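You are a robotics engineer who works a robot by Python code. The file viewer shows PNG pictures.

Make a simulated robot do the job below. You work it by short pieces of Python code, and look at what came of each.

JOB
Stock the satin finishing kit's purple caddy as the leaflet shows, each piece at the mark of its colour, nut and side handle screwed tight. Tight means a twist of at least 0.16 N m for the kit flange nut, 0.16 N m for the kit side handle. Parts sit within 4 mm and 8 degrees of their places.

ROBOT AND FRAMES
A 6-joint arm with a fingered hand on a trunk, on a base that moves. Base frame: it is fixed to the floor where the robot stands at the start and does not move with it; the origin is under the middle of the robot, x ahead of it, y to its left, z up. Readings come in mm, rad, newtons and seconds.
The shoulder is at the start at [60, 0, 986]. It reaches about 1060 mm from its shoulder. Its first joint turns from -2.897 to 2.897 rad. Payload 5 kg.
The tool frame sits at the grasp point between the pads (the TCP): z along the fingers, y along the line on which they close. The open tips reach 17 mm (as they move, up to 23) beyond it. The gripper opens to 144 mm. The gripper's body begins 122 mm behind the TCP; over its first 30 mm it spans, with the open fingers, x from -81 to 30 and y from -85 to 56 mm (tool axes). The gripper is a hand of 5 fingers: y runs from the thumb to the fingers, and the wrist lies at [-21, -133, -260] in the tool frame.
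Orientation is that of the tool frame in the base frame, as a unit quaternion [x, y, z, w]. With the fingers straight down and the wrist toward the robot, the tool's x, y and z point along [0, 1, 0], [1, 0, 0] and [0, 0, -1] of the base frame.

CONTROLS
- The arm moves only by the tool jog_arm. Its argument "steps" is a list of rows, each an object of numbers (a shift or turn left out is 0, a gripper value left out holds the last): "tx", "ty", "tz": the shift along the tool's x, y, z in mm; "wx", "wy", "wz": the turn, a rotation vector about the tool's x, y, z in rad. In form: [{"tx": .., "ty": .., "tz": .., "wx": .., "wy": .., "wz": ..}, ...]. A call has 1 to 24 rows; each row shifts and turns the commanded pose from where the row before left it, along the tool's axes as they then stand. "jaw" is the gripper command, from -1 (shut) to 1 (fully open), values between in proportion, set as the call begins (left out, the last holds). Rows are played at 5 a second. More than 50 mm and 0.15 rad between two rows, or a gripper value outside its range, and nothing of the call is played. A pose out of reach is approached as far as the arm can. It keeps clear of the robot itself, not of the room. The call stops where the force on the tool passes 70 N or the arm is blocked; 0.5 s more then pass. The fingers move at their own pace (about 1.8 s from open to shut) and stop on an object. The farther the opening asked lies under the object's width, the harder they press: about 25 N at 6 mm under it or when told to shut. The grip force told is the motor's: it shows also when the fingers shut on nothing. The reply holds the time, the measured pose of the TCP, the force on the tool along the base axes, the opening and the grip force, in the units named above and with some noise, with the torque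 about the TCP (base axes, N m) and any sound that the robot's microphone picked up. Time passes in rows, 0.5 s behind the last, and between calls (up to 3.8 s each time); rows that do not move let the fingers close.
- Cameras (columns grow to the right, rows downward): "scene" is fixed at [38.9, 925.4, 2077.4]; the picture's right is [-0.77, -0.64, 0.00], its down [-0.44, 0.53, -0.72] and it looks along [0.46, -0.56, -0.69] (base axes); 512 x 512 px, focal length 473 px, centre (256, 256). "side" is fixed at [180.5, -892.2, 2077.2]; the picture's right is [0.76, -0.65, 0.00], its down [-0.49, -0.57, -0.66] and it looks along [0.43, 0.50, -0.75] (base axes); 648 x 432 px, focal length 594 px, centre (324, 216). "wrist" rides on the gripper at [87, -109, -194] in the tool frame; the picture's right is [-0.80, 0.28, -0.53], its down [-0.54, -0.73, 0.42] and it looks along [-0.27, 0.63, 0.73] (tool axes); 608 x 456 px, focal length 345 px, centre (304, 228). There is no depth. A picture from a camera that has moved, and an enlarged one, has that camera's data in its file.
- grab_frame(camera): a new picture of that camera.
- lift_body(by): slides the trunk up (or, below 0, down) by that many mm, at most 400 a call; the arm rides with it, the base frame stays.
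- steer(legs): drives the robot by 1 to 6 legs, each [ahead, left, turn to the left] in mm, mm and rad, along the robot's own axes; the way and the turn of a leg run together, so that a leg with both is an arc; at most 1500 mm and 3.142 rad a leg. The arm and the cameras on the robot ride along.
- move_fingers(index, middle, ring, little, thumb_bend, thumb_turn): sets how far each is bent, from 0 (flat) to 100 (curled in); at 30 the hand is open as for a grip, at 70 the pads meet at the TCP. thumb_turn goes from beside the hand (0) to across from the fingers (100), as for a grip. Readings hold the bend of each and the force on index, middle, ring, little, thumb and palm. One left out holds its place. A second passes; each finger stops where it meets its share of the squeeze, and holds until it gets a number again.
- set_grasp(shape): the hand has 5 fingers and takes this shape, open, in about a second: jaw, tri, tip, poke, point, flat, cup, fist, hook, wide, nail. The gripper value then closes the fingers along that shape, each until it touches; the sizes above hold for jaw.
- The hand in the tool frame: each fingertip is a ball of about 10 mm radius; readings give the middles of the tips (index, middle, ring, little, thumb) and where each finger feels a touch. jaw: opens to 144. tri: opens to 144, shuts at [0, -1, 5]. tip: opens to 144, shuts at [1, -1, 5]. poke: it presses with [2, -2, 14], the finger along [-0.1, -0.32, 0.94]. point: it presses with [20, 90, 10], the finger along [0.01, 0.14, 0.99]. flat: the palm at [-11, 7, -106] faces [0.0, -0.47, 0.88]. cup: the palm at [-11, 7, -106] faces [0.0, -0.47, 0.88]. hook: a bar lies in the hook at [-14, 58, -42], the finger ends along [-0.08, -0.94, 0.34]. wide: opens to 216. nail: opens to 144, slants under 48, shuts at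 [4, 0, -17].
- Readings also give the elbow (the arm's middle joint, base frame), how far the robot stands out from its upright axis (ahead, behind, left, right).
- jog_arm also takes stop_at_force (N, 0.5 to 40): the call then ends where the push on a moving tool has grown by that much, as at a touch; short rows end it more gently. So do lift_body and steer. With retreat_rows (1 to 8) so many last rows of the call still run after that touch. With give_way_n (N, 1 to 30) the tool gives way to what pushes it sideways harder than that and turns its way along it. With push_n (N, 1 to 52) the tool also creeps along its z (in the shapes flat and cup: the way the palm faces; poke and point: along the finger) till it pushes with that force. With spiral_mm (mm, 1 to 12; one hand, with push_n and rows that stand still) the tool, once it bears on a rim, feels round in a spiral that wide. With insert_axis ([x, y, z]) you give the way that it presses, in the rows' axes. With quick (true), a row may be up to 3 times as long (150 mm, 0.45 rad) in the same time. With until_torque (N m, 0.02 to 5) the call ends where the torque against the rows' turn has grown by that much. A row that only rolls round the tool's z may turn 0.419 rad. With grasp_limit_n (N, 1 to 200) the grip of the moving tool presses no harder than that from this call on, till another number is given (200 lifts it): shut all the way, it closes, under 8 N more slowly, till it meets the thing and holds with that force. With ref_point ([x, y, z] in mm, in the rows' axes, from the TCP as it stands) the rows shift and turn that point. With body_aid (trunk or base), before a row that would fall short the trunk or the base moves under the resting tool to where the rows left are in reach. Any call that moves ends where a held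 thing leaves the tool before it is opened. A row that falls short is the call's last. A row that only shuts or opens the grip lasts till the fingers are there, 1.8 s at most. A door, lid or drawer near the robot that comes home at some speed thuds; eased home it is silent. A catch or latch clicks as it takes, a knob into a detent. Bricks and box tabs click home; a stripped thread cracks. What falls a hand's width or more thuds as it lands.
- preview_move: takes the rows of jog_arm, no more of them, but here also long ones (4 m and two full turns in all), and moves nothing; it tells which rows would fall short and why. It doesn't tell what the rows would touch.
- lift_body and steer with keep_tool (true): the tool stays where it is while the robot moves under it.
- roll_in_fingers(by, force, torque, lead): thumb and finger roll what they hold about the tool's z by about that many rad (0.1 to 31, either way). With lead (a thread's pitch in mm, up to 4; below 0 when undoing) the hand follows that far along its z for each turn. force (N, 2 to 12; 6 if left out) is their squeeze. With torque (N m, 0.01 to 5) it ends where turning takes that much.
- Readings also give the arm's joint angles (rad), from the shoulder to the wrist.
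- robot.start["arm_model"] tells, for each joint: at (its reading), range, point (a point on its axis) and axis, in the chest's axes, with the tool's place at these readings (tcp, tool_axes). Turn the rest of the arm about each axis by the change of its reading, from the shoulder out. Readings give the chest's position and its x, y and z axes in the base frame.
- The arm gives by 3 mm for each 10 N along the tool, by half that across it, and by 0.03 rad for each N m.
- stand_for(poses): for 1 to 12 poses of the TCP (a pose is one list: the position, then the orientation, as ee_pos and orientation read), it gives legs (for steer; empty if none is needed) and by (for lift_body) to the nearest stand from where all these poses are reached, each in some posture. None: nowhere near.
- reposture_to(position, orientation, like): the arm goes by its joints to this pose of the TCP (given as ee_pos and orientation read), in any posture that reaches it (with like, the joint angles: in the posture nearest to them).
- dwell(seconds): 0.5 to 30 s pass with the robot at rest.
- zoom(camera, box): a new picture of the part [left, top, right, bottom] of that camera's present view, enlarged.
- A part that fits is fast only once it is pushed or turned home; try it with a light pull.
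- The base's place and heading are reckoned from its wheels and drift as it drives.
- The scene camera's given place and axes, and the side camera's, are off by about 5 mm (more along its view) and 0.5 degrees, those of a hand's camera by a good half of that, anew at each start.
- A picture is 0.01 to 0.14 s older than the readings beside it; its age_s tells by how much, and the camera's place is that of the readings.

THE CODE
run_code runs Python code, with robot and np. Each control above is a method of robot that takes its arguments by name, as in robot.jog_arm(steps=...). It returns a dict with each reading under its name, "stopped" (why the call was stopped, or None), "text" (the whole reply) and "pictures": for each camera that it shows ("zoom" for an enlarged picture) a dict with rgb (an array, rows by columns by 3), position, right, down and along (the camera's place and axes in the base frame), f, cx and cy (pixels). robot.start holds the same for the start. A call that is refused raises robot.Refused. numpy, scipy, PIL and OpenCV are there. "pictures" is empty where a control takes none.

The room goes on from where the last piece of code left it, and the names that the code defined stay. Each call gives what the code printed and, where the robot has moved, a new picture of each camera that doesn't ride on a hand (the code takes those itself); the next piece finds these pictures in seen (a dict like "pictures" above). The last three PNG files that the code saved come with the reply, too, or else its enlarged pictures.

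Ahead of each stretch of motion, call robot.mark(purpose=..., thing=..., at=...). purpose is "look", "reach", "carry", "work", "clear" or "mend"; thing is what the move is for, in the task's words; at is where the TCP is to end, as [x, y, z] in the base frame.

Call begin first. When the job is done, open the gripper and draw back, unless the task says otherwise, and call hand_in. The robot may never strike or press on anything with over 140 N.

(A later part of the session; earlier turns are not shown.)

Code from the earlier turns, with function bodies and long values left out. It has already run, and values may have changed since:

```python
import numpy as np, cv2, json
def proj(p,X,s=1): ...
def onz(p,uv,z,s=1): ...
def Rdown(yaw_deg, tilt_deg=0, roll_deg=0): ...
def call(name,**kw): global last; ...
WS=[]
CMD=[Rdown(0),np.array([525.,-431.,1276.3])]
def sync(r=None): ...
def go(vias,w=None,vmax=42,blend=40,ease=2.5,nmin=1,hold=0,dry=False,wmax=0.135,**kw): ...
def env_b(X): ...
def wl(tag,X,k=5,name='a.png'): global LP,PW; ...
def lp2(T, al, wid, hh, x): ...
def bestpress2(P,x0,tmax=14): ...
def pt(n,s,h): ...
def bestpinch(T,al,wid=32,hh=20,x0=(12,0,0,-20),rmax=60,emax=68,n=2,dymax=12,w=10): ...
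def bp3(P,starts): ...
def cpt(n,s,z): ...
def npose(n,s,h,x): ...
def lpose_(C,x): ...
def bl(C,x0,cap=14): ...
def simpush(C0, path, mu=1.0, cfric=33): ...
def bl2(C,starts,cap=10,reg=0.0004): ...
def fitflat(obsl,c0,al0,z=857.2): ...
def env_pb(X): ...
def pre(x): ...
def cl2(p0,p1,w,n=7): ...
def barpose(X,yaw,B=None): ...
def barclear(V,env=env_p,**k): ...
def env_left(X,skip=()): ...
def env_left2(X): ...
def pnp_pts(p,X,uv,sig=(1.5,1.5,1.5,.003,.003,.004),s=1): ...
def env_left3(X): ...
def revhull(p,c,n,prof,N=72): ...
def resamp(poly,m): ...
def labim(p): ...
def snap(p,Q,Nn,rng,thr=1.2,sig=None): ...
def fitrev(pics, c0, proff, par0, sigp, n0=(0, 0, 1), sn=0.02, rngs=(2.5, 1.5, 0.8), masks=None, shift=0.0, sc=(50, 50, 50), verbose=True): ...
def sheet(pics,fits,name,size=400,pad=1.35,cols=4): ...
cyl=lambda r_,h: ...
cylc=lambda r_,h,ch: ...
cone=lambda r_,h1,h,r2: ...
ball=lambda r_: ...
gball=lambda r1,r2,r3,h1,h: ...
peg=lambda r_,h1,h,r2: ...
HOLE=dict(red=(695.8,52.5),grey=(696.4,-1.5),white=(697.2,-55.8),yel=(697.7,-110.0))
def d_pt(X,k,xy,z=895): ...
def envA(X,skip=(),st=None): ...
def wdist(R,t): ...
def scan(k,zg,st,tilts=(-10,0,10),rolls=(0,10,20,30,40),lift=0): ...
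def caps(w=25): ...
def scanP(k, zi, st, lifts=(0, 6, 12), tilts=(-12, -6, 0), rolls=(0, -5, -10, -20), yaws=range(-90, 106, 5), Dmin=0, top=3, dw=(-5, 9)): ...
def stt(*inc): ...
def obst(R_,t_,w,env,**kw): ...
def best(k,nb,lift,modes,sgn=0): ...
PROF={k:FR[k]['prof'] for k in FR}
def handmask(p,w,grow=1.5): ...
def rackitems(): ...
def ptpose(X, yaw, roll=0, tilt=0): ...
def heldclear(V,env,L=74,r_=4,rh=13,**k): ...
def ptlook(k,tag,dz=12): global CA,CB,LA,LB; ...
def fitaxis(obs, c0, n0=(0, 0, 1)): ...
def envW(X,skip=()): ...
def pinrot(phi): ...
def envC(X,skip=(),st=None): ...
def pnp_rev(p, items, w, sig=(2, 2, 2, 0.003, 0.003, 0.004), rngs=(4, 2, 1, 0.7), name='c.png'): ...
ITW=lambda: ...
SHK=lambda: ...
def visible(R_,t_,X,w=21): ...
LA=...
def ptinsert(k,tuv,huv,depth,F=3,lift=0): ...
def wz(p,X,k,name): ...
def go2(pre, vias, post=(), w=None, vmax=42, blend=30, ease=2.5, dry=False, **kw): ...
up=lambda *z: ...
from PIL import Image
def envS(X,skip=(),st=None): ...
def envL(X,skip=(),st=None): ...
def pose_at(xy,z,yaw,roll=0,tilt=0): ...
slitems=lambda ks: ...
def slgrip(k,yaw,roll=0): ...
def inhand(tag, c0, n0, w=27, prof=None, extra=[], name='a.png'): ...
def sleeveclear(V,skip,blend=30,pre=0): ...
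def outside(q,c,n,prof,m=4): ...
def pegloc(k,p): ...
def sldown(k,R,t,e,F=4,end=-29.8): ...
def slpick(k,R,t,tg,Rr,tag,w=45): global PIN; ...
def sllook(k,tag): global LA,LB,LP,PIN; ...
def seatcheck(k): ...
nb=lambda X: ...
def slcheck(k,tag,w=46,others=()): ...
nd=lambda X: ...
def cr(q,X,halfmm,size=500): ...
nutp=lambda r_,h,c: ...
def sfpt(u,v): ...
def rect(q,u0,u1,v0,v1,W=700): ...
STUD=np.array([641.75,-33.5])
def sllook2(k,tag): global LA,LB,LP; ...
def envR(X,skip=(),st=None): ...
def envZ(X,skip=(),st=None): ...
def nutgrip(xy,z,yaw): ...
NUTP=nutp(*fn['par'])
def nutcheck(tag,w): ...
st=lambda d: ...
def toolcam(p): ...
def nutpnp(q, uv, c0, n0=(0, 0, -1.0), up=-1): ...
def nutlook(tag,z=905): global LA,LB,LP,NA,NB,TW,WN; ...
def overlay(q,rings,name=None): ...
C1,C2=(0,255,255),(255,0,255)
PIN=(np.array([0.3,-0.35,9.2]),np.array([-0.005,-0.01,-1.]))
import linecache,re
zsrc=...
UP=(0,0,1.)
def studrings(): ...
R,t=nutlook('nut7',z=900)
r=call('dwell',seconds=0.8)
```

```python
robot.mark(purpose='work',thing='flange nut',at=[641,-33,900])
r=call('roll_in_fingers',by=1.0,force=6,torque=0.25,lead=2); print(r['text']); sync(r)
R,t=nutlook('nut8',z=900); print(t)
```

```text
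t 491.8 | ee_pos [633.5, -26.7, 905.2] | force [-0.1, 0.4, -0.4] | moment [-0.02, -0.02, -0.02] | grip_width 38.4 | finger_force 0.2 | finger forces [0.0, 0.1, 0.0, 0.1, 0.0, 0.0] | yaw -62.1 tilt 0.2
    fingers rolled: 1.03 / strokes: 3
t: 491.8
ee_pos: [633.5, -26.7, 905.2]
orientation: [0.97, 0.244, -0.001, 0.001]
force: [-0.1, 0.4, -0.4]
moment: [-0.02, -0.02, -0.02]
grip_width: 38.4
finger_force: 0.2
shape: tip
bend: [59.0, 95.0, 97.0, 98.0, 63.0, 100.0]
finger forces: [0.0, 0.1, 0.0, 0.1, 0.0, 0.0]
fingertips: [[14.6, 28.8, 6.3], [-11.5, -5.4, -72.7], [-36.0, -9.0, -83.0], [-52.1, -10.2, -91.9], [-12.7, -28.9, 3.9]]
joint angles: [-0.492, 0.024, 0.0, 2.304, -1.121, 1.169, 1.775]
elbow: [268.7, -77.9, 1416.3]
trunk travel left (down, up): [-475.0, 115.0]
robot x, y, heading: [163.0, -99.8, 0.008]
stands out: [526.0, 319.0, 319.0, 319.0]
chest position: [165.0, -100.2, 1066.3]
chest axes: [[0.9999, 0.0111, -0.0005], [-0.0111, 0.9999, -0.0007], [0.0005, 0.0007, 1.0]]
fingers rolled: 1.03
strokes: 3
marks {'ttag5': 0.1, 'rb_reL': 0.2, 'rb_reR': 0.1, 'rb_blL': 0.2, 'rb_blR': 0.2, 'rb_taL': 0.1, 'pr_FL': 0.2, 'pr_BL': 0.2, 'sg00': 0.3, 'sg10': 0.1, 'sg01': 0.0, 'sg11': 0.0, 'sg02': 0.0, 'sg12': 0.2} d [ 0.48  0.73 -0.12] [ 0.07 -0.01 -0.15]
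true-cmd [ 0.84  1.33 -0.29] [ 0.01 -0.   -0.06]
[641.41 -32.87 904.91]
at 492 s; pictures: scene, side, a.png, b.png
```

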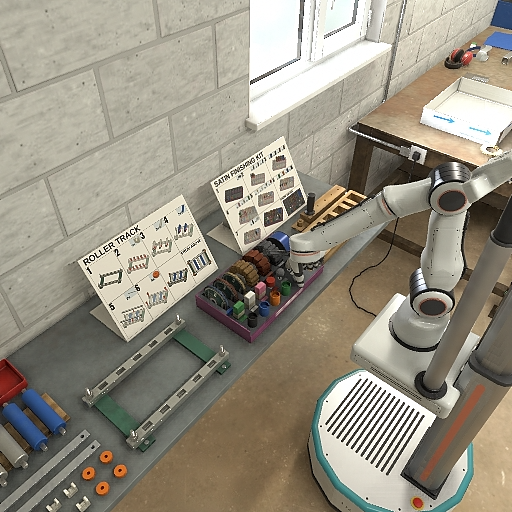

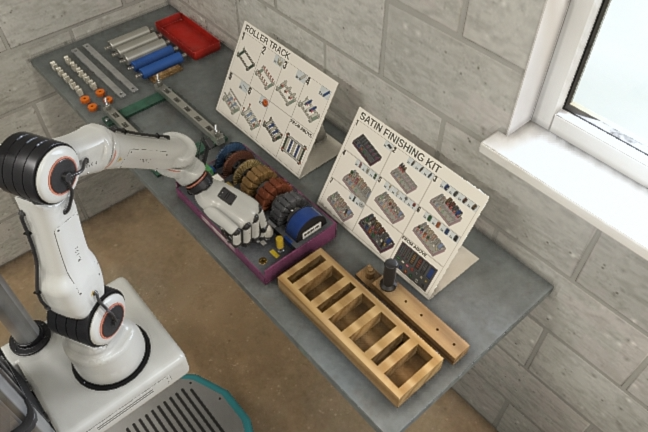

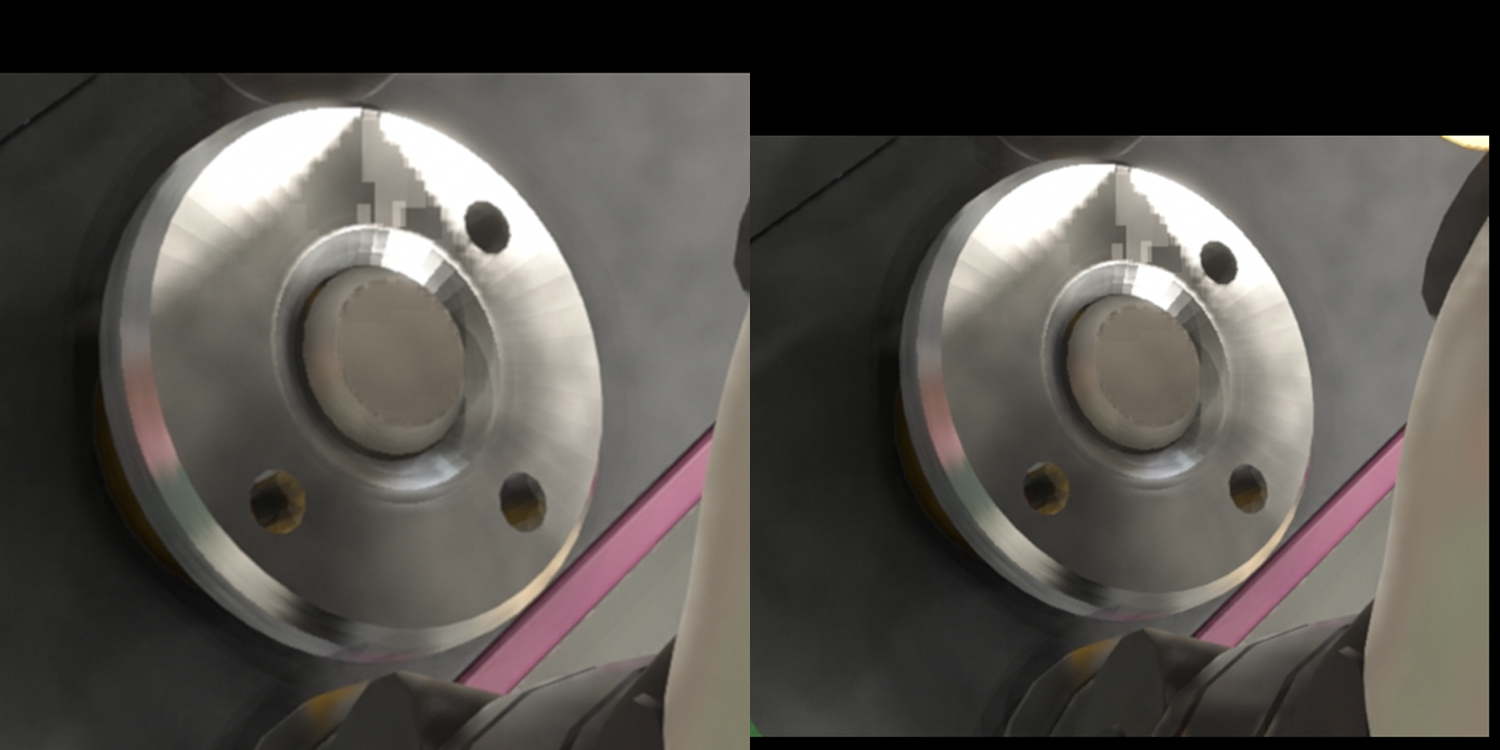

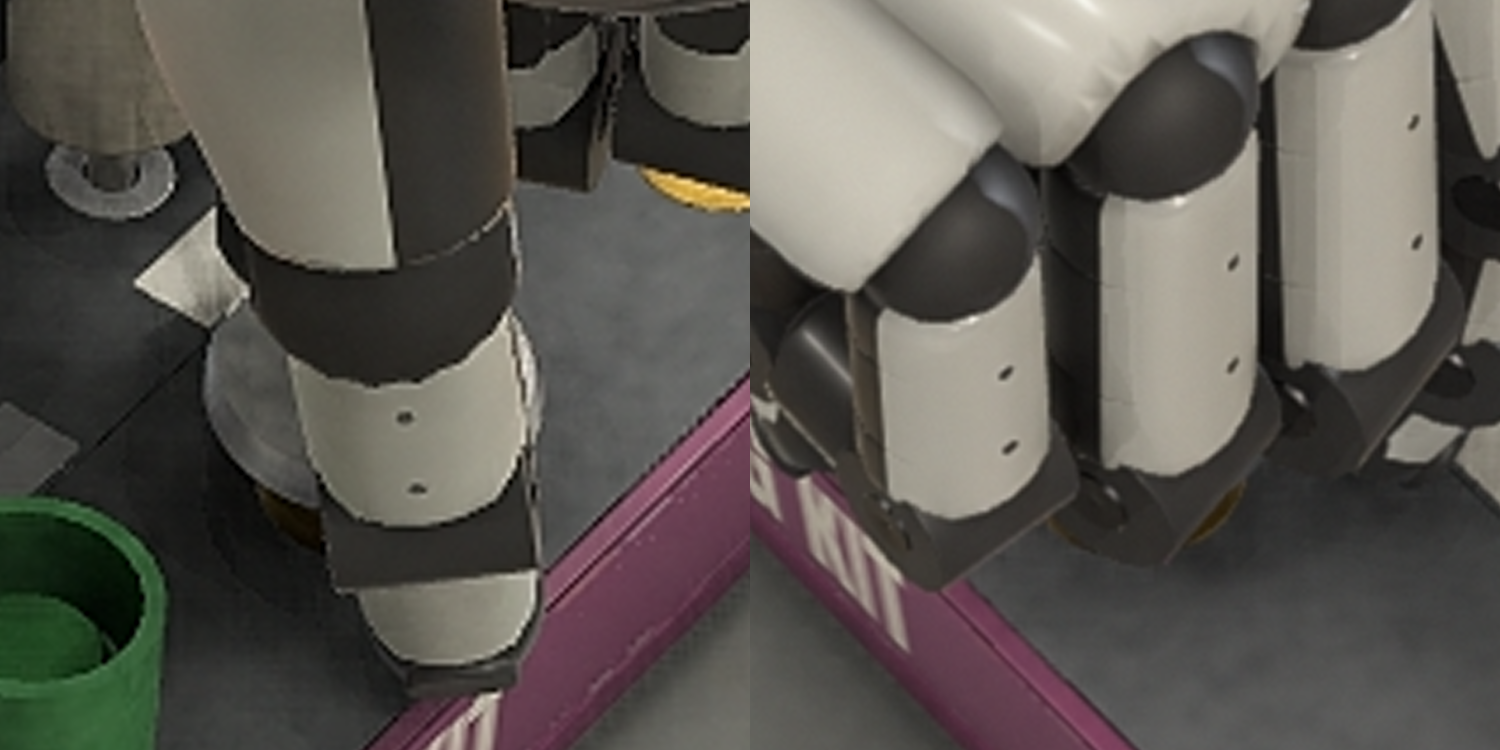

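```python
def clearsw(R_,t_,w,env,s):
    P_,Rr_,ID=caps(w); P_=P_.copy(); i=ID<=2; th_=(ID>=3)&(ID<=6)
    P_[i,0]+=s*14.6*np.clip((P_[i,2]+108)/113,0,2); P_[th_,0]-=s*12.7*np.clip((P_[th_,2]+120)/124,0,2)
    d=env(P_@R_.T+t_); return {k:round(float((d[k]-Rr_).min()),1) for k in('pt_white','peg_green','pt_grey')}
nd=lambda X:envS(X,skip=('stud',))
for yaw in(-62,-66,-69,-72,-75,-78):
    for z in(898,893):
        tt,Rr_=pose_at(STUD,z,yaw); print(yaw,z,'wound',clearsw(Rr_,tt,38,nd,1),'end',clearsw(Rr_,tt,42,nd,0))
X=np.r_[HOLE['white'],905]; f=fitrev([LA],np.r_[HOLE['white'],894.8],lambda:PROF['white'],[],[],sn=0.04,sc=(2,2,0.5),rngs=(2,1,0.7)); sheet([LA],[f],'a.png')
def nutworld(uv):
    c,n=nutpnp(WN,uv,np.r_[STUD,895.5],up=1); return c
c8=nutworld([(1218-750,262),(1248-750,490),(1047-750,488)])
```

```text
-62 898 wound {'pt_white': -0.5, 'peg_green': 18.1, 'pt_grey': 34.5} end {'pt_white': 12.0, 'peg_green': 9.0, 'pt_grey': 43.7}
-62 893 wound {'pt_white': -0.8, 'peg_green': 17.1, 'pt_grey': 35.6} end {'pt_white': 10.9, 'peg_green': 8.2, 'pt_grey': 44.1}
-66 898 wound {'pt_white': 2.3, 'peg_green': 15.3, 'pt_grey': 36.7} end {'pt_white': 15.0, 'peg_green': 6.7, 'pt_grey': 41.5}
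-66 893 wound {'pt_white': 2.2, 'peg_green': 14.2, 'pt_grey': 37.8} end {'pt_white': 14.0, 'peg_green': 5.7, 'pt_grey': 41.8}
-69 898 wound {'pt_white': 4.6, 'peg_green': 13.3, 'pt_grey': 38.4} end {'pt_white': 17.3, 'peg_green': 5.1, 'pt_grey': 39.8}
-69 893 wound {'pt_white': 4.5, 'peg_green': 12.1, 'pt_grey': 39.5} end {'pt_white': 16.4, 'peg_green': 4.1, 'pt_grey': 40.1}
-72 898 wound {'pt_white': 6.8, 'peg_green': 11.4, 'pt_grey': 40.1} end {'pt_white': 19.6, 'peg_green': 3.6, 'pt_grey': 38.1}
-72 893 wound {'pt_white': 6.8, 'peg_green': 10.1, 'pt_grey': 41.1} end {'pt_white': 18.8, 'peg_green': 2.6, 'pt_grey': 38.3}
-75 898 wound {'pt_white': 9.1, 'peg_green': 9.6, 'pt_grey': 41.7} end {'pt_white': 22.0, 'peg_green': 2.4, 'pt_grey': 36.3}
-75 893 wound {'pt_white': 9.1, 'peg_green': 8.2, 'pt_grey': 42.8} end {'pt_white': 21.2, 'peg_green': 1.2, 'pt_grey': 36.4}
-78 898 wound {'pt_white': 11.2, 'peg_green': 7.9, 'pt_grey': 43.3} end {'pt_white': 24.3, 'peg_green': 1.3, 'pt_grey': 34.5}
-78 893 wound {'pt_white': 11.2, 'peg_green': 6.4, 'pt_grey': 44.4} end {'pt_white': 23.5, 'peg_green': 0.1, 'pt_grey': 34.5}
c [699.29 -56.87 894.89] n [-0.02 -0.05  1.  ] par [] shifts  pts [35] med 0.21074928767852036
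foot [641.74 -33.27 895.54] axis [-0.01 -0.01  1.  ] angle -79.2 res [ 0.2  0.4 -0.2 -0.5 -0.   0.1]
at 492 s; pictures: a.png
```

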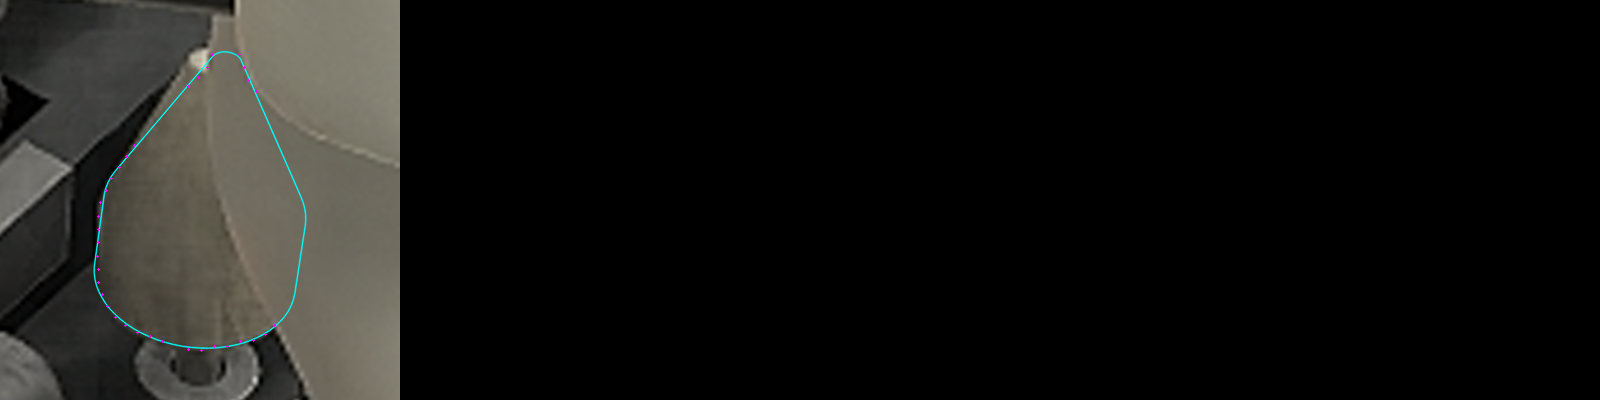

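```python
import inspect
CMD[0],CMD[1]=R.copy(),t.copy()
robot.mark(purpose='work',thing='kit flange nut',at=[641.5,-33,901])
Rn=Rdown(-69); tn=np.array([STUD[0],STUD[1],904.6])-Rn@np.array([0.5,-0.6,0])
print(np.round(tn,2),np.round(Rn,3))
for s in (-1,0,1):
    try: print(s,clearsw(Rn,tn,42,envZ,s))
    except Exception as e: print('err',e)
print(go([(tn,Rn)],dry=True))
```

```text
[641.5  -34.24 904.6 ] [[ 0.93  0.36  0.  ]
 [ 0.36 -0.93  0.  ]
 [ 0.    0.   -1.  ]]
-1 {'pt_white': 29.6, 'peg_green': -1.0, 'pt_grey': 29.0}
0 {'pt_white': 18.0, 'peg_green': 5.2, 'pt_grey': 40.4}
1 {'pt_white': 5.3, 'peg_green': 13.1, 'pt_grey': 39.4}
1 rows; every row is in reach
fingertips at the last pose, as now bent (base frame): [[657.0, -50.0, 898.0], [620.0, -28.0, 976.0], [596.0, -33.0, 987.0], [581.0, -38.0, 996.0], [610.0, -6.0, 900.0]]
([{'tx': -0.556, 'ty': 1.252, 'tz': 0.317, 'wx': 0.00153, 'wy': 0.00225, 'wz': 0.11916}], array([[641.41, -32.87, 904.91],
       [641.5 , -34.24, 904.6 ]]), Rotation.from_matrix(array([[[ 0.88,  0.47, -0.  ],
                             [ 0.47, -0.88, -0.  ],
                             [-0.  ,  0.  , -1.  ]],
                     
                            [[ 0.93,  0.36,  0.  ],
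                             [ 0.36, -0.93, -0.  ],
                             [-0.  ,  0.  , -1.  ]]])))
at 492 s; pictures: scene, side
```

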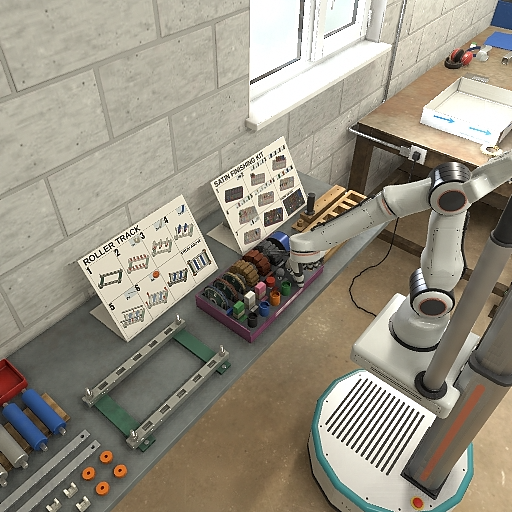

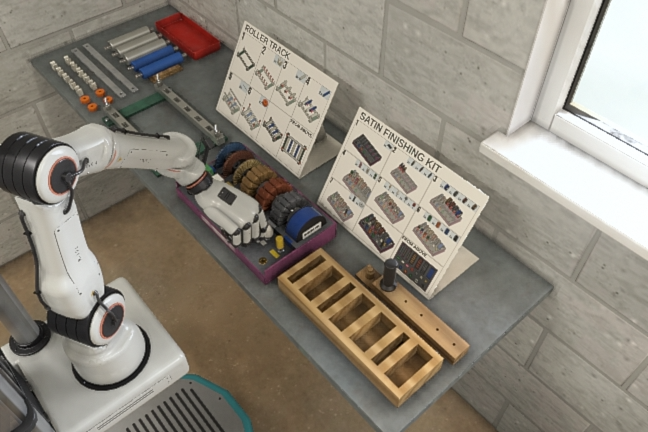

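```python
r=go([(tn,Rn)])
print(r['text'] if isinstance(r,dict) else r)
r=call('roll_in_fingers',by=6.5,force=6,torque=0.25,lead=2)
print(r['text'])
R,t=nutlook('nut3',903)
print(np.round(t,2))
```

```text
t 492.6 | ee_pos [633.8, -28.6, 905.0] | force [0.5, -0.7, -0.1] | moment [0.0, -0.07, 0.0] | grip_width 43.2 | finger_force 0.0 | finger forces [0.1, 0.0, 0.0, 0.0, 0.1, 0.1] | yaw -68.8 tilt 0.3
    meas-cmd [-0.65 -1.87  0.4 ] [-0.07 -0.25  0.22]
t: 492.6
ee_pos: [633.8, -28.6, 905.0]
orientation: [0.982, 0.187, 0.002, 0.001]
force: [0.5, -0.7, -0.1]
moment: [0.0, -0.07, 0.0]
grip_width: 43.2
finger_force: 0.0
shape: tip
bend: [57.0, 93.0, 95.0, 96.0, 58.0, 100.0]
finger forces: [0.1, 0.0, 0.0, 0.0, 0.1, 0.1]
fingertips: [[0.5, 32.9, 6.5], [-13.4, -5.0, -67.7], [-36.4, -9.8, -79.1], [-51.8, -11.4, -87.5], [0.2, -34.6, 4.3]]
joint angles: [-0.494, 0.059, 0.0, 2.265, -1.103, 1.244, 1.824]
elbow: [278.2, -69.1, 1417.9]
joints allow a turn about the tool's z of: [2.443, -1.047]
trunk travel left (down, up): [-475.0, 115.0]
robot x, y, heading: [163.1, -99.7, 0.008]
stands out: [523.0, 319.0, 319.0, 319.0]
chest position: [165.1, -100.1, 1066.3]
chest axes: [[0.9999, 0.0111, -0.0006], [-0.0111, 0.9999, -0.0008], [0.0006, 0.0008, 1.0]]
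t 515.1 | ee_pos [633.8, -29.3, 902.3] | force [0.2, 0.1, -0.5] | moment [-0.04, -0.01, -0.04] | grip_width 40.9 | finger_force 0.1 | finger forces [0.0, 0.0, 0.0, 0.0, 0.0, 0.1] | yaw -68.7 tilt 0.3
    mean force: [0.06, 0.83, 0.11] / fingers rolled: 6.493 / strokes: 10
t: 515.1
ee_pos: [633.8, -29.3, 902.3]
orientation: [0.982, 0.188, 0.002, 0.001]
force: [0.2, 0.1, -0.5]
mean force: [0.06, 0.83, 0.11]
moment: [-0.04, -0.01, -0.04]
grip_width: 40.9
finger_force: 0.1
shape: tip
bend: [59.0, 96.0, 97.0, 98.0, 62.0, 100.0]
finger forces: [0.0, 0.0, 0.0, 0.0, 0.0, 0.1]
fingertips: [[11.9, 28.5, 6.0], [-12.5, -4.8, -72.6], [-36.3, -8.9, -82.9], [-51.6, -10.4, -92.5], [-12.4, -31.3, 4.0]]
joint angles: [-0.494, 0.065, 0.0, 2.265, -1.103, 1.237, 1.829]
elbow: [279.5, -69.1, 1419.3]
trunk travel left (down, up): [-475.0, 115.0]
robot x, y, heading: [163.0, -99.7, 0.008]
stands out: [523.0, 319.0, 319.0, 319.0]
chest position: [165.0, -100.1, 1066.3]
chest axes: [[0.9999, 0.0111, -0.0005], [-0.0111, 0.9999, -0.0008], [0.0005, 0.0008, 1.0]]
fingers rolled: 6.493
strokes: 10
marks {'tag_white2': 0.1, 'ttag5': 0.1, 'rb_reL': 0.1, 'rb_reR': 0.0, 'rb_blL': 0.2, 'rb_blR': 0.1, 'rb_taL': 0.2, 'rb_taR': 0.1, 'rb_roL': 0.0, 'pr_FL': 0.2, 'pr_BL': 0.2} d [0.52 1.31 0.13] [ 0.05  0.07 -0.16]
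true-cmd [-0.69  0.03 -2.03] [-0.1  -0.12  0.17]
[640.81 -34.2  902.57]
at 515 s; pictures: scene, side, a.png, b.png
```

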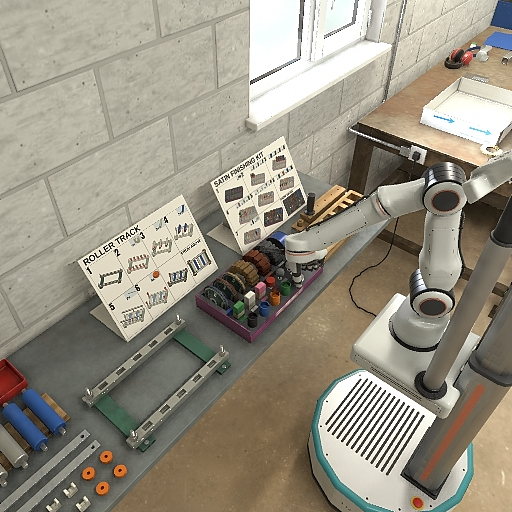

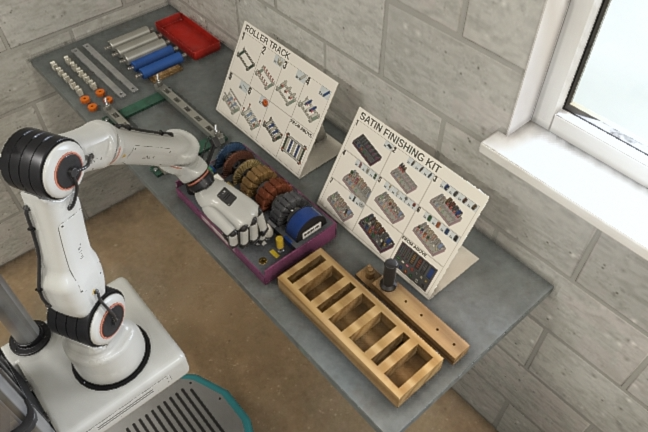

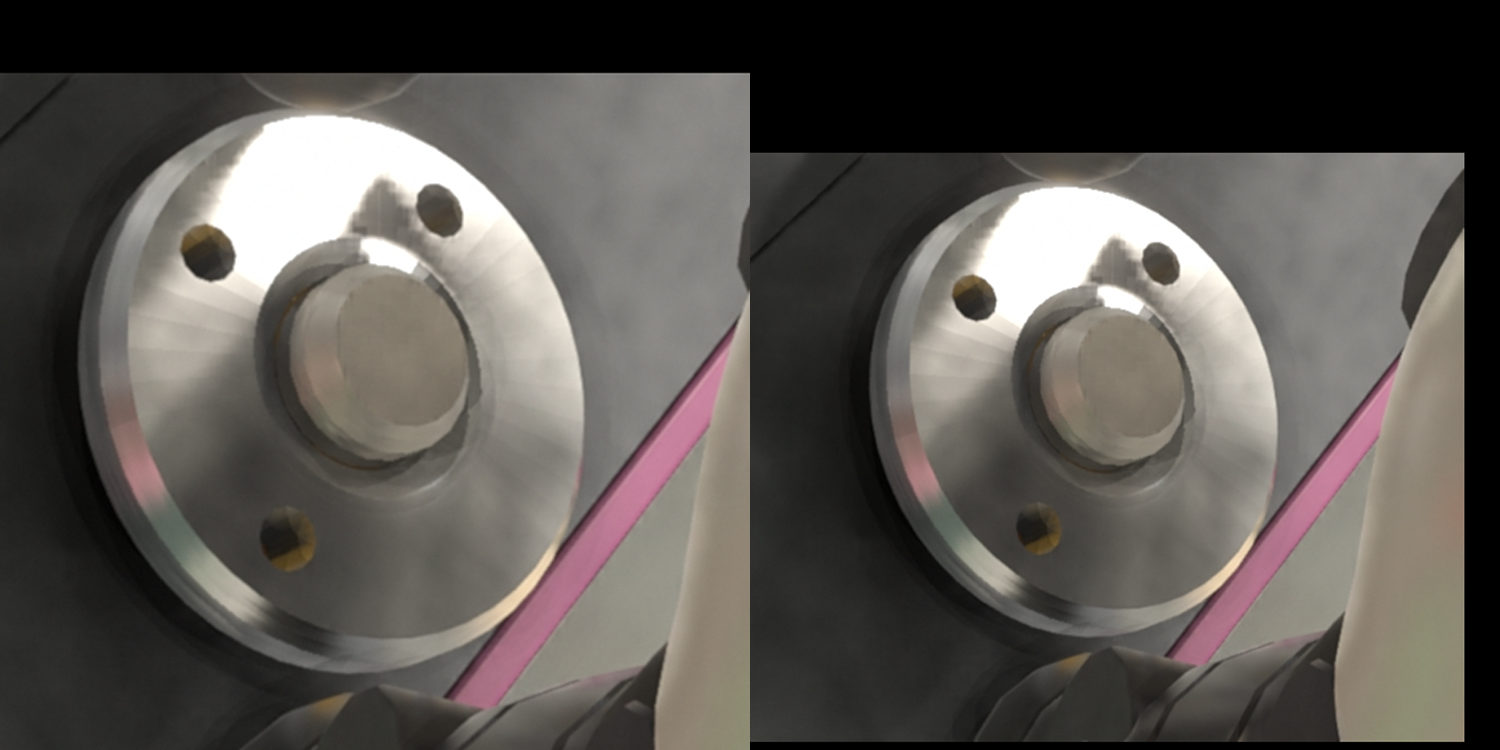

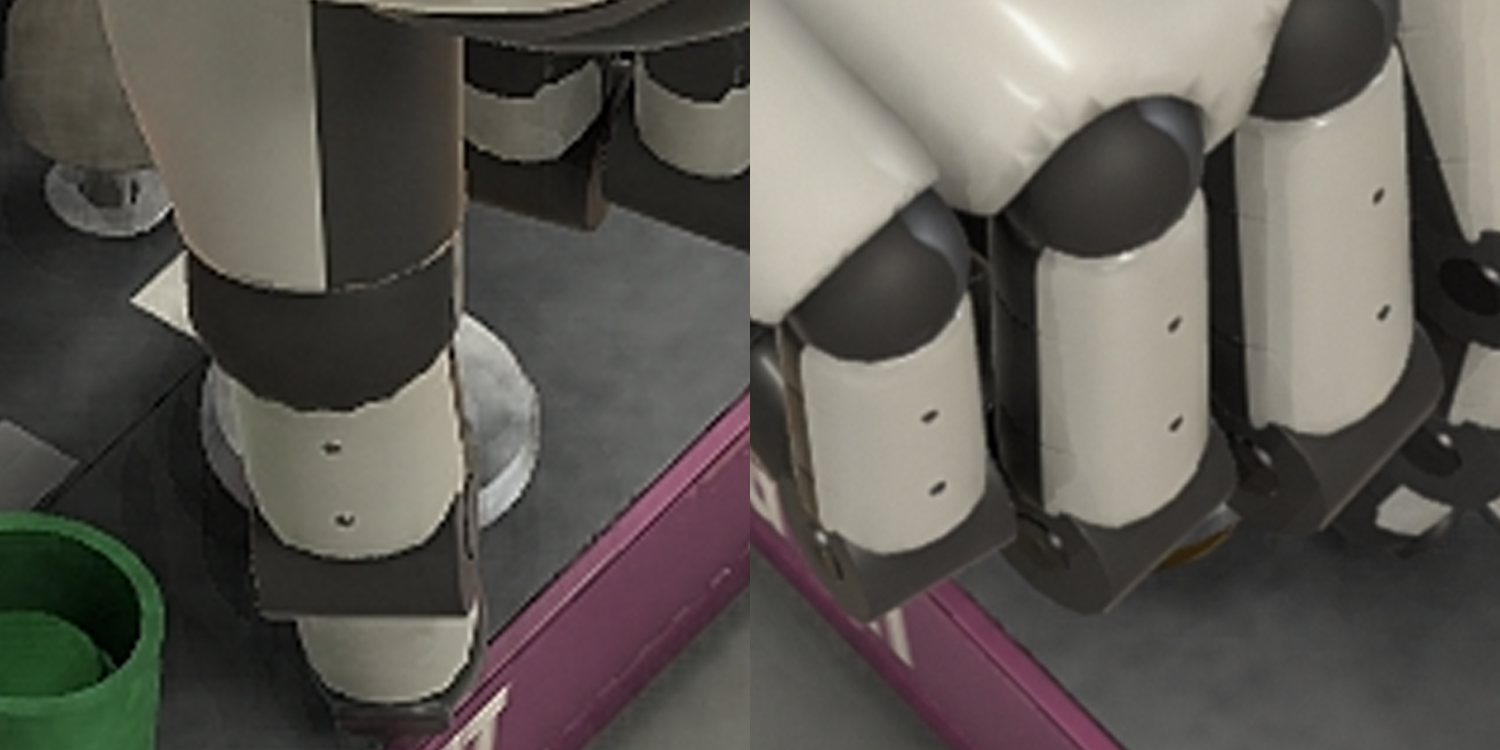

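```python
print(nutworld([(411,263),(225,297),(289,528)]))
print(nutworld([(289,528),(225,297),(411,263)]))
print(nutworld([(225,297),(411,263),(289,528)]))
print(NUTP)
```

```text
foot [641.78 -32.27 894.05] axis [ 0.   -0.02  1.  ] angle -74.4 res [ 0.4  0.  -0.6 -0.9  0.5  0.7]
[641.78 -32.27 894.05]
foot [641.78 -32.27 894.05] axis [ 0.   -0.02  1.  ] angle 105.6 res [ 0.5  0.7 -0.6 -0.9  0.4  0. ]
[641.78 -32.27 894.05]
foot [651.88 -22.76 901.7 ] axis [-0.68  0.2   0.7 ] angle 368.5 res [  3.5 -10.1 -20.7  30.3  18.7 -18.7]
[651.88 -22.76 901.7 ]
[(np.float64(19.865812133169115), 0), (np.float64(19.865812133169115), np.float64(4.887793616689088)), (np.float64(18.421231677163995), np.float64(6.332374072694208))]
at 515 s; pictures: none, as the robot has not moved
```

```python
r=call('roll_in_fingers',by=17,force=6,torque=0.25,lead=0.4)
print(r['text'])
R,t=nutlook('nut4',899)
print(np.round(t,2))
```

```text
t 574.7 | ee_pos [634.0, -29.2, 902.5] | force [-0.2, 1.0, 0.6] | moment [0.03, 0.03, 0.03] | grip_width 36.3 | finger_force 0.0 | finger forces [0.0, 0.0, 0.1, 0.0, 0.6, 0.0] | yaw -68.7 tilt 0.2
    mean force: [-0.74, 0.86, 0.11] / touch: [-, -, -, -, [-8.7, -36.5, 18.7]] / fingers rolled: 17.017 / strokes: 29
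t: 574.7
ee_pos: [634.0, -29.2, 902.5]
orientation: [0.982, 0.188, 0.002, 0.0]
force: [-0.2, 1.0, 0.6]
mean force: [-0.74, 0.86, 0.11]
moment: [0.03, 0.03, 0.03]
grip_width: 36.3
finger_force: 0.0
shape: tip
bend: [59.0, 95.0, 97.0, 98.0, 64.0, 100.0]
finger forces: [0.0, 0.0, 0.1, 0.0, 0.6, 0.0]
fingertips: [[11.9, 28.5, 6.0], [-12.3, -5.0, -71.6], [-35.0, -9.5, -82.9], [-51.1, -10.0, -93.4], [-12.2, -29.9, 5.7]]
touch: [-, -, -, -, [-8.7, -36.5, 18.7]]
joint angles: [-0.494, 0.065, 0.0, 2.265, -1.103, 1.237, 1.827]
elbow: [279.5, -69.1, 1419.3]
trunk travel left (down, up): [-475.0, 115.0]
robot x, y, heading: [163.0, -99.7, 0.008]
stands out: [523.0, 319.0, 319.0, 319.0]
chest position: [165.0, -100.1, 1066.4]
chest axes: [[0.9999, 0.0111, -0.0005], [-0.0111, 0.9999, -0.0008], [0.0005, 0.0008, 1.0]]
fingers rolled: 17.017
strokes: 29
marks {'tag_white2': 0.1, 'ttag5': 0.1, 'rb_reL': 0.1, 'rb_reR': 0.0, 'rb_blL': 0.2, 'rb_blR': 0.1, 'rb_taL': 0.2, 'rb_taR': 0.1, 'rb_roL': 0.0, 'pr_FL': 0.2, 'pr_BL': 0.2} d [0.43 1.25 0.05] [ 0.01  0.07 -0.16]
true-cmd [-0.63 -0.08 -1.96] [-0.06 -0.1   0.17]
[640.87 -34.32 902.64]
at 575 s; pictures: scene, side, a.png, b.png
```

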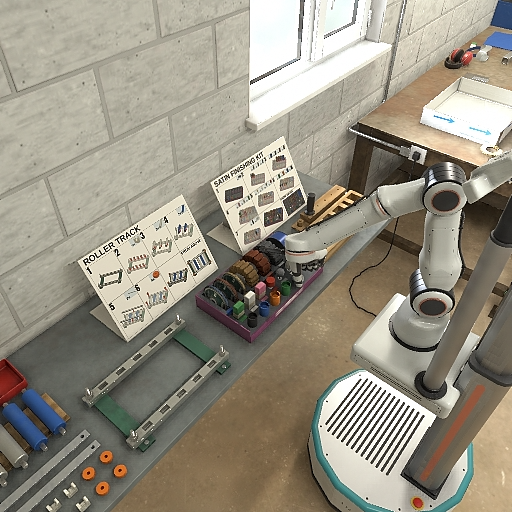

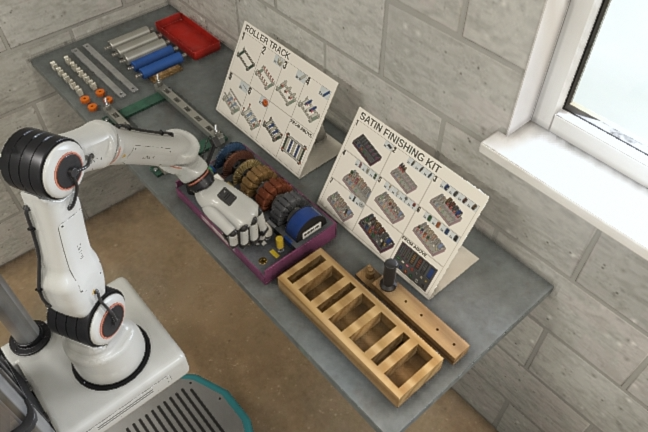

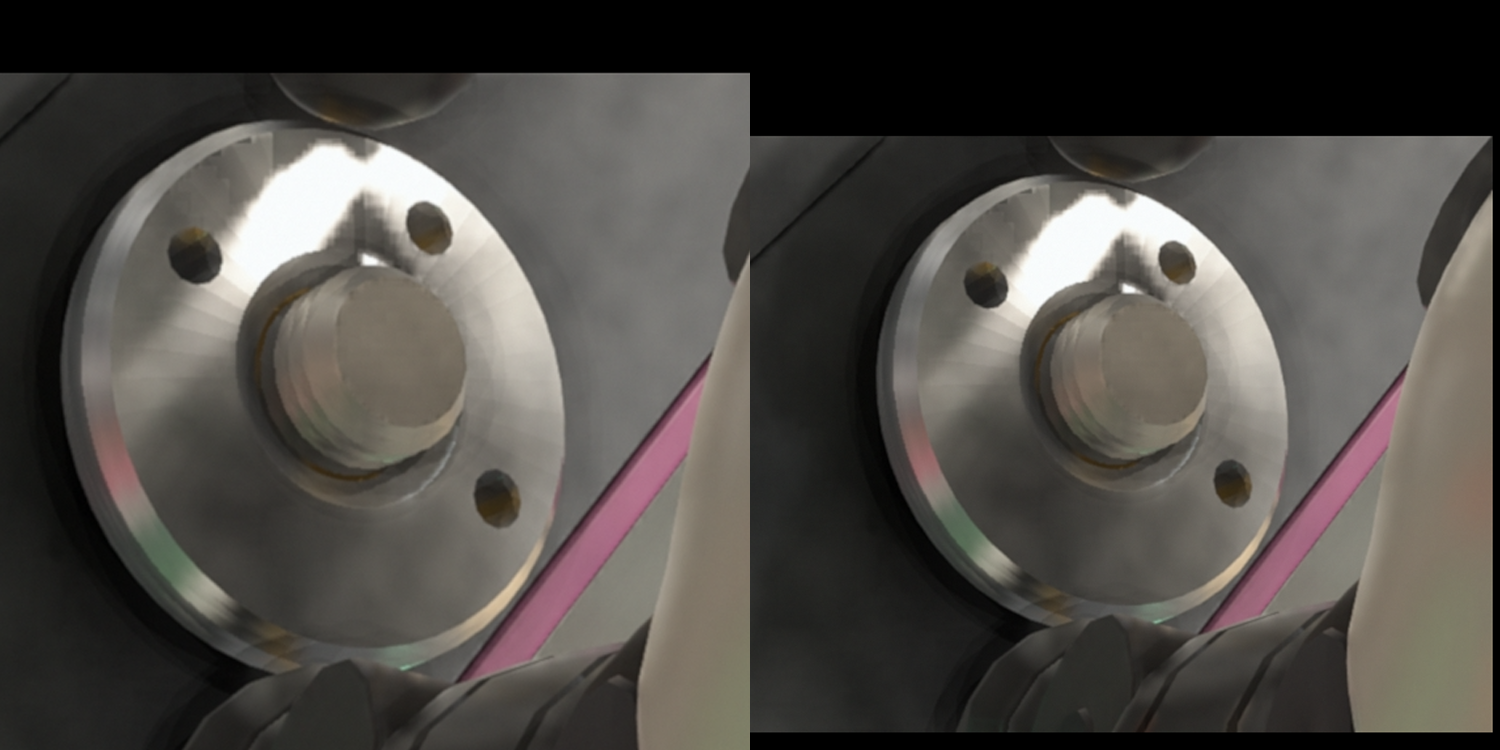

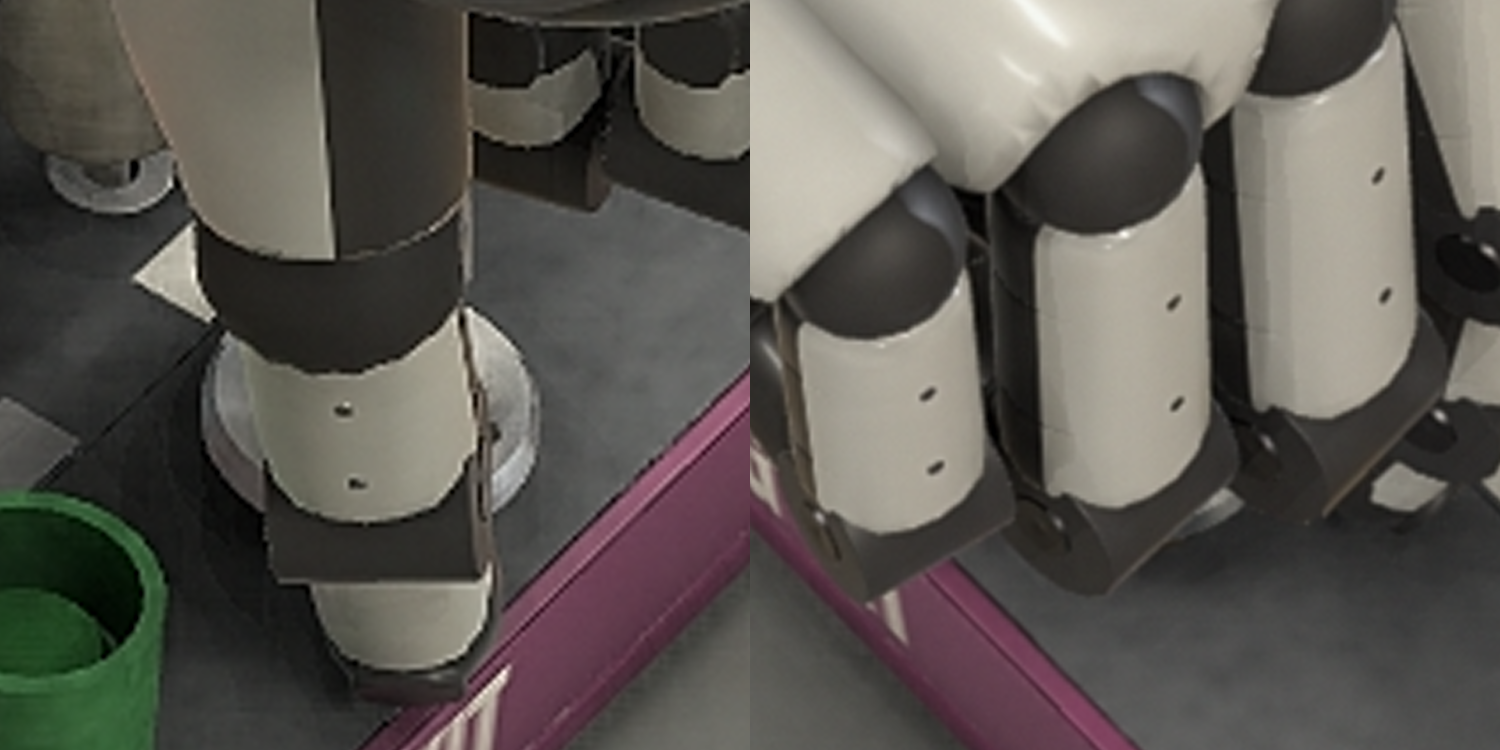

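```python
print(nutworld([(236,285),(427,262),(482,483)]))
print(r['stopped'], [k for k in r.keys()])
```

```text
foot [642.19 -31.52 892.63] axis [-0.03 -0.01  1.  ] angle 13.3 res [-0.1 -0.6 -0.7 -1.9  1.3  2. ]
[642.19 -31.52 892.63]
None ['stopped', 'text', 't', 'ee_pos', 'orientation', 'force', 'mean force', 'moment', 'grip_width', 'finger_force', 'shape', 'bend', 'finger forces', 'fingertips', 'touch', 'joint angles', 'elbow', 'trunk travel left (down, up)', 'robot x, y, heading', 'stands out', 'chest position', 'chest axes', 'fingers rolled', 'strokes', 'pictures']
at 575 s; pictures: none, as the robot has not moved
```

```python
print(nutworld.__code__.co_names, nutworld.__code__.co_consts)
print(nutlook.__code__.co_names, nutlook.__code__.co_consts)
print([k for k in WS.keys()][-12:])
print(WN.keys())
```

```text
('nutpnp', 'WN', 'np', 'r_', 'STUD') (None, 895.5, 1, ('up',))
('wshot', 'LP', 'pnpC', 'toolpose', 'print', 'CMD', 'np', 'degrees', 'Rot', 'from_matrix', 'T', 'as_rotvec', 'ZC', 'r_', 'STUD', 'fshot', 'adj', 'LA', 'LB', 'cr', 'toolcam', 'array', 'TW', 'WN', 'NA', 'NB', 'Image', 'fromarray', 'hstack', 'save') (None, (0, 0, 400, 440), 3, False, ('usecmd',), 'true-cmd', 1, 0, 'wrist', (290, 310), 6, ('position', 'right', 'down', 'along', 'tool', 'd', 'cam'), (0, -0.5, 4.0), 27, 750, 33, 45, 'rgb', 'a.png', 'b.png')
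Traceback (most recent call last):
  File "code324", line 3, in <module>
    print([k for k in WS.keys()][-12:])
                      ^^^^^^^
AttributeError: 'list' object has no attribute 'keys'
at 575 s; pictures: none, as the robot has not moved
```

```python
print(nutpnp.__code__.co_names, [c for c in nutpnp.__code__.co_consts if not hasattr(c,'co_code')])
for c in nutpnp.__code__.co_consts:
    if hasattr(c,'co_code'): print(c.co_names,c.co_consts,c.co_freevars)
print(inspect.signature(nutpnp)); print({k:(v if k!='rgb' else v.shape) for k,v in WN.items() if k not in('tool',)})
```

```text
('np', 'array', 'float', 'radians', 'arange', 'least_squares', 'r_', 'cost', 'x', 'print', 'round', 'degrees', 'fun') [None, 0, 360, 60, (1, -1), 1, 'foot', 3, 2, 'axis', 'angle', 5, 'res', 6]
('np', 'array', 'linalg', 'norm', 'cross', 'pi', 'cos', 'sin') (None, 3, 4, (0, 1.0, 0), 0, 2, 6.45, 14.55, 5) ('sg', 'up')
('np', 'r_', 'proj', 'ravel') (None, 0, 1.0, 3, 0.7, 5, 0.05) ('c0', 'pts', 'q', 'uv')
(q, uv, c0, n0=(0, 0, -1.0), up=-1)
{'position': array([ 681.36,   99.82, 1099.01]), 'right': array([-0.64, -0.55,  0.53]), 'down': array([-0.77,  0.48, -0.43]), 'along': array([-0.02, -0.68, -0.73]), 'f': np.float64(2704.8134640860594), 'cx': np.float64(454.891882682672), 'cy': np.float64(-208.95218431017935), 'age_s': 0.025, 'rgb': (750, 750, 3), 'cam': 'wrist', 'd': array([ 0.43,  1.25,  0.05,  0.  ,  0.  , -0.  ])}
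at 575 s; pictures: none, as the robot has not moved
```

```python
from scipy.optimize import least_squares
def nutz(uv,top,q=None):
    q=WN if q is None else q
    c=onz(q,top,903.8); print('stud top at',np.round(c,2))
    best=None
    for a0 in range(0,360,45):
      for sg in (1,-1):
        def res(x):
            P=[np.r_[c[0]+14.55*np.cos(x[1]+sg*i*np.pi/2),c[1]+14.55*np.sin(x[1]+sg*i*np.pi/2),x[0]+6.45] for i in range(3)]
            return np.concatenate([proj(q,p)-np.array(u) for p,u in zip(P,uv)])
        s=least_squares(res,[892,np.radians(a0)])
        if best is None or s.cost<best[0].cost: best=(s,sg)
    s,sg=best; print('foot z %.2f'%s.x[0],'middle hole angle %.1f'%((np.degrees(s.x[1])+sg*90+180)%360-180),np.round(s.fun,1))
nutz([(236,285),(427,262),(482,483)],(403,363))
Image.fromarray(WN['rgb']).crop((200,200,560,560)).resize((1080,1080),Image.LANCZOS).save('a.png')
```

```text
stud top at [641.59 -33.33 903.8 ]
foot z 889.99 middle hole angle -77.4 [-0.6 -0.1 -0.  -0.1  0.8  0.7]
at 575 s; pictures: a.png
```

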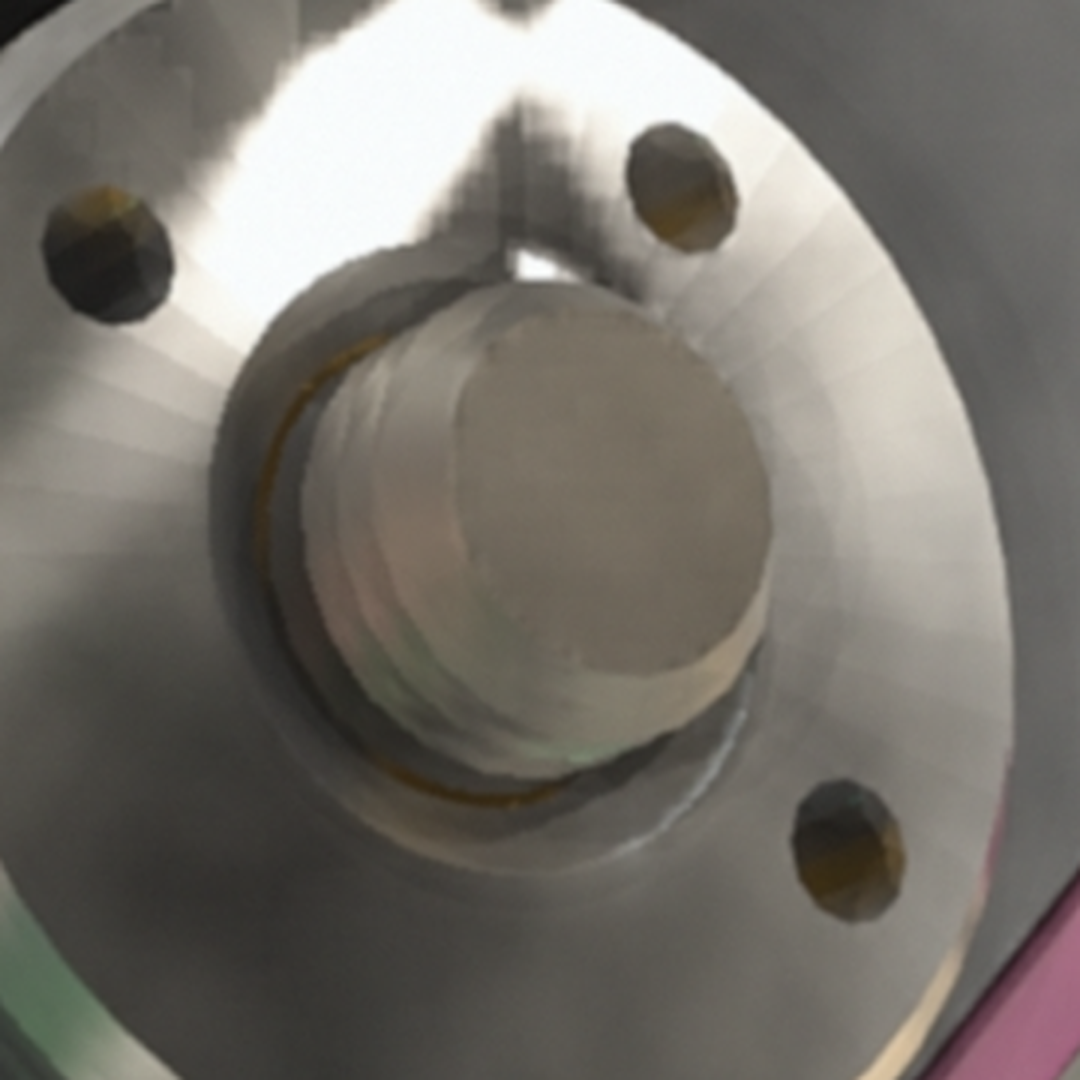

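```python
r=call('roll_in_fingers',by=13,force=8,torque=0.25,lead=0.4)
print(r['text'])
R,t=nutlook('nut5',899)
print(np.round(t,2))
```

```text
t 611.5 | ee_pos [638.4, -0.5, 902.4] | force [0.7, -1.3, 5.4] | moment [-0.14, -0.18, -0.03] | grip_width 51.0 | finger_force 0.0 | finger forces [0.1, 0.0, 0.1, 0.0, 4.7, 0.0] | yaw 149.6 tilt 2.0
    mean force: [-0.12, 0.94, 3.26] / touch: [-, -, -, -, [5.2, -42.0, 18.0]] / fingers rolled: 3.368 / strokes: 5 / stopped: the twist at the wrist rose to the torque asked for
t: 611.5
ee_pos: [638.4, -0.5, 902.4]
orientation: [-0.499, 0.866, 0.017, 0.004]
force: [0.7, -1.3, 5.4]
mean force: [-0.12, 0.94, 3.26]
moment: [-0.14, -0.18, -0.03]
grip_width: 51.0
finger_force: 0.0
shape: tip
bend: [56.0, 93.0, 95.0, 96.0, 56.0, 100.0]
finger forces: [0.1, 0.0, 0.1, 0.0, 4.7, 0.0]
fingertips: [[1.3, 34.9, 6.7], [-13.0, -5.4, -67.5], [-34.4, -9.6, -78.9], [-51.1, -12.4, -88.3], [-0.5, -37.9, 5.1]]
touch: [-, -, -, -, [5.2, -42.0, 18.0]]
joint angles: [-0.068, 0.445, 0.0, 1.749, -0.204, 1.84, 3.025]
elbow: [411.6, -81.4, 1366.9]
trunk travel left (down, up): [-475.0, 115.0]
robot x, y, heading: [163.1, -99.8, 0.008]
stands out: [671.0, 319.0, 319.0, 319.0]
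chest position: [165.4, -99.8, 1066.5]
chest axes: [[0.9999, 0.011, -0.0009], [-0.011, 0.9999, -0.0005], [0.0009, 0.0005, 1.0]]
fingers rolled: 3.368
strokes: 5
stopped: the twist at the wrist rose to the torque asked for
marks {'tag_white2': 0.3, 'tag_yel': 0.1, 'ttag4': 0.1} d [-0.61  0.82  0.03] [ 0.01  0.05 -0.08]
true-cmd [ 5.27 28.28 -1.53] [   0.1     2.68 -141.44]
[646.77  -5.96 903.07]
at 612 s; pictures: scene, side, a.png, b.png
```

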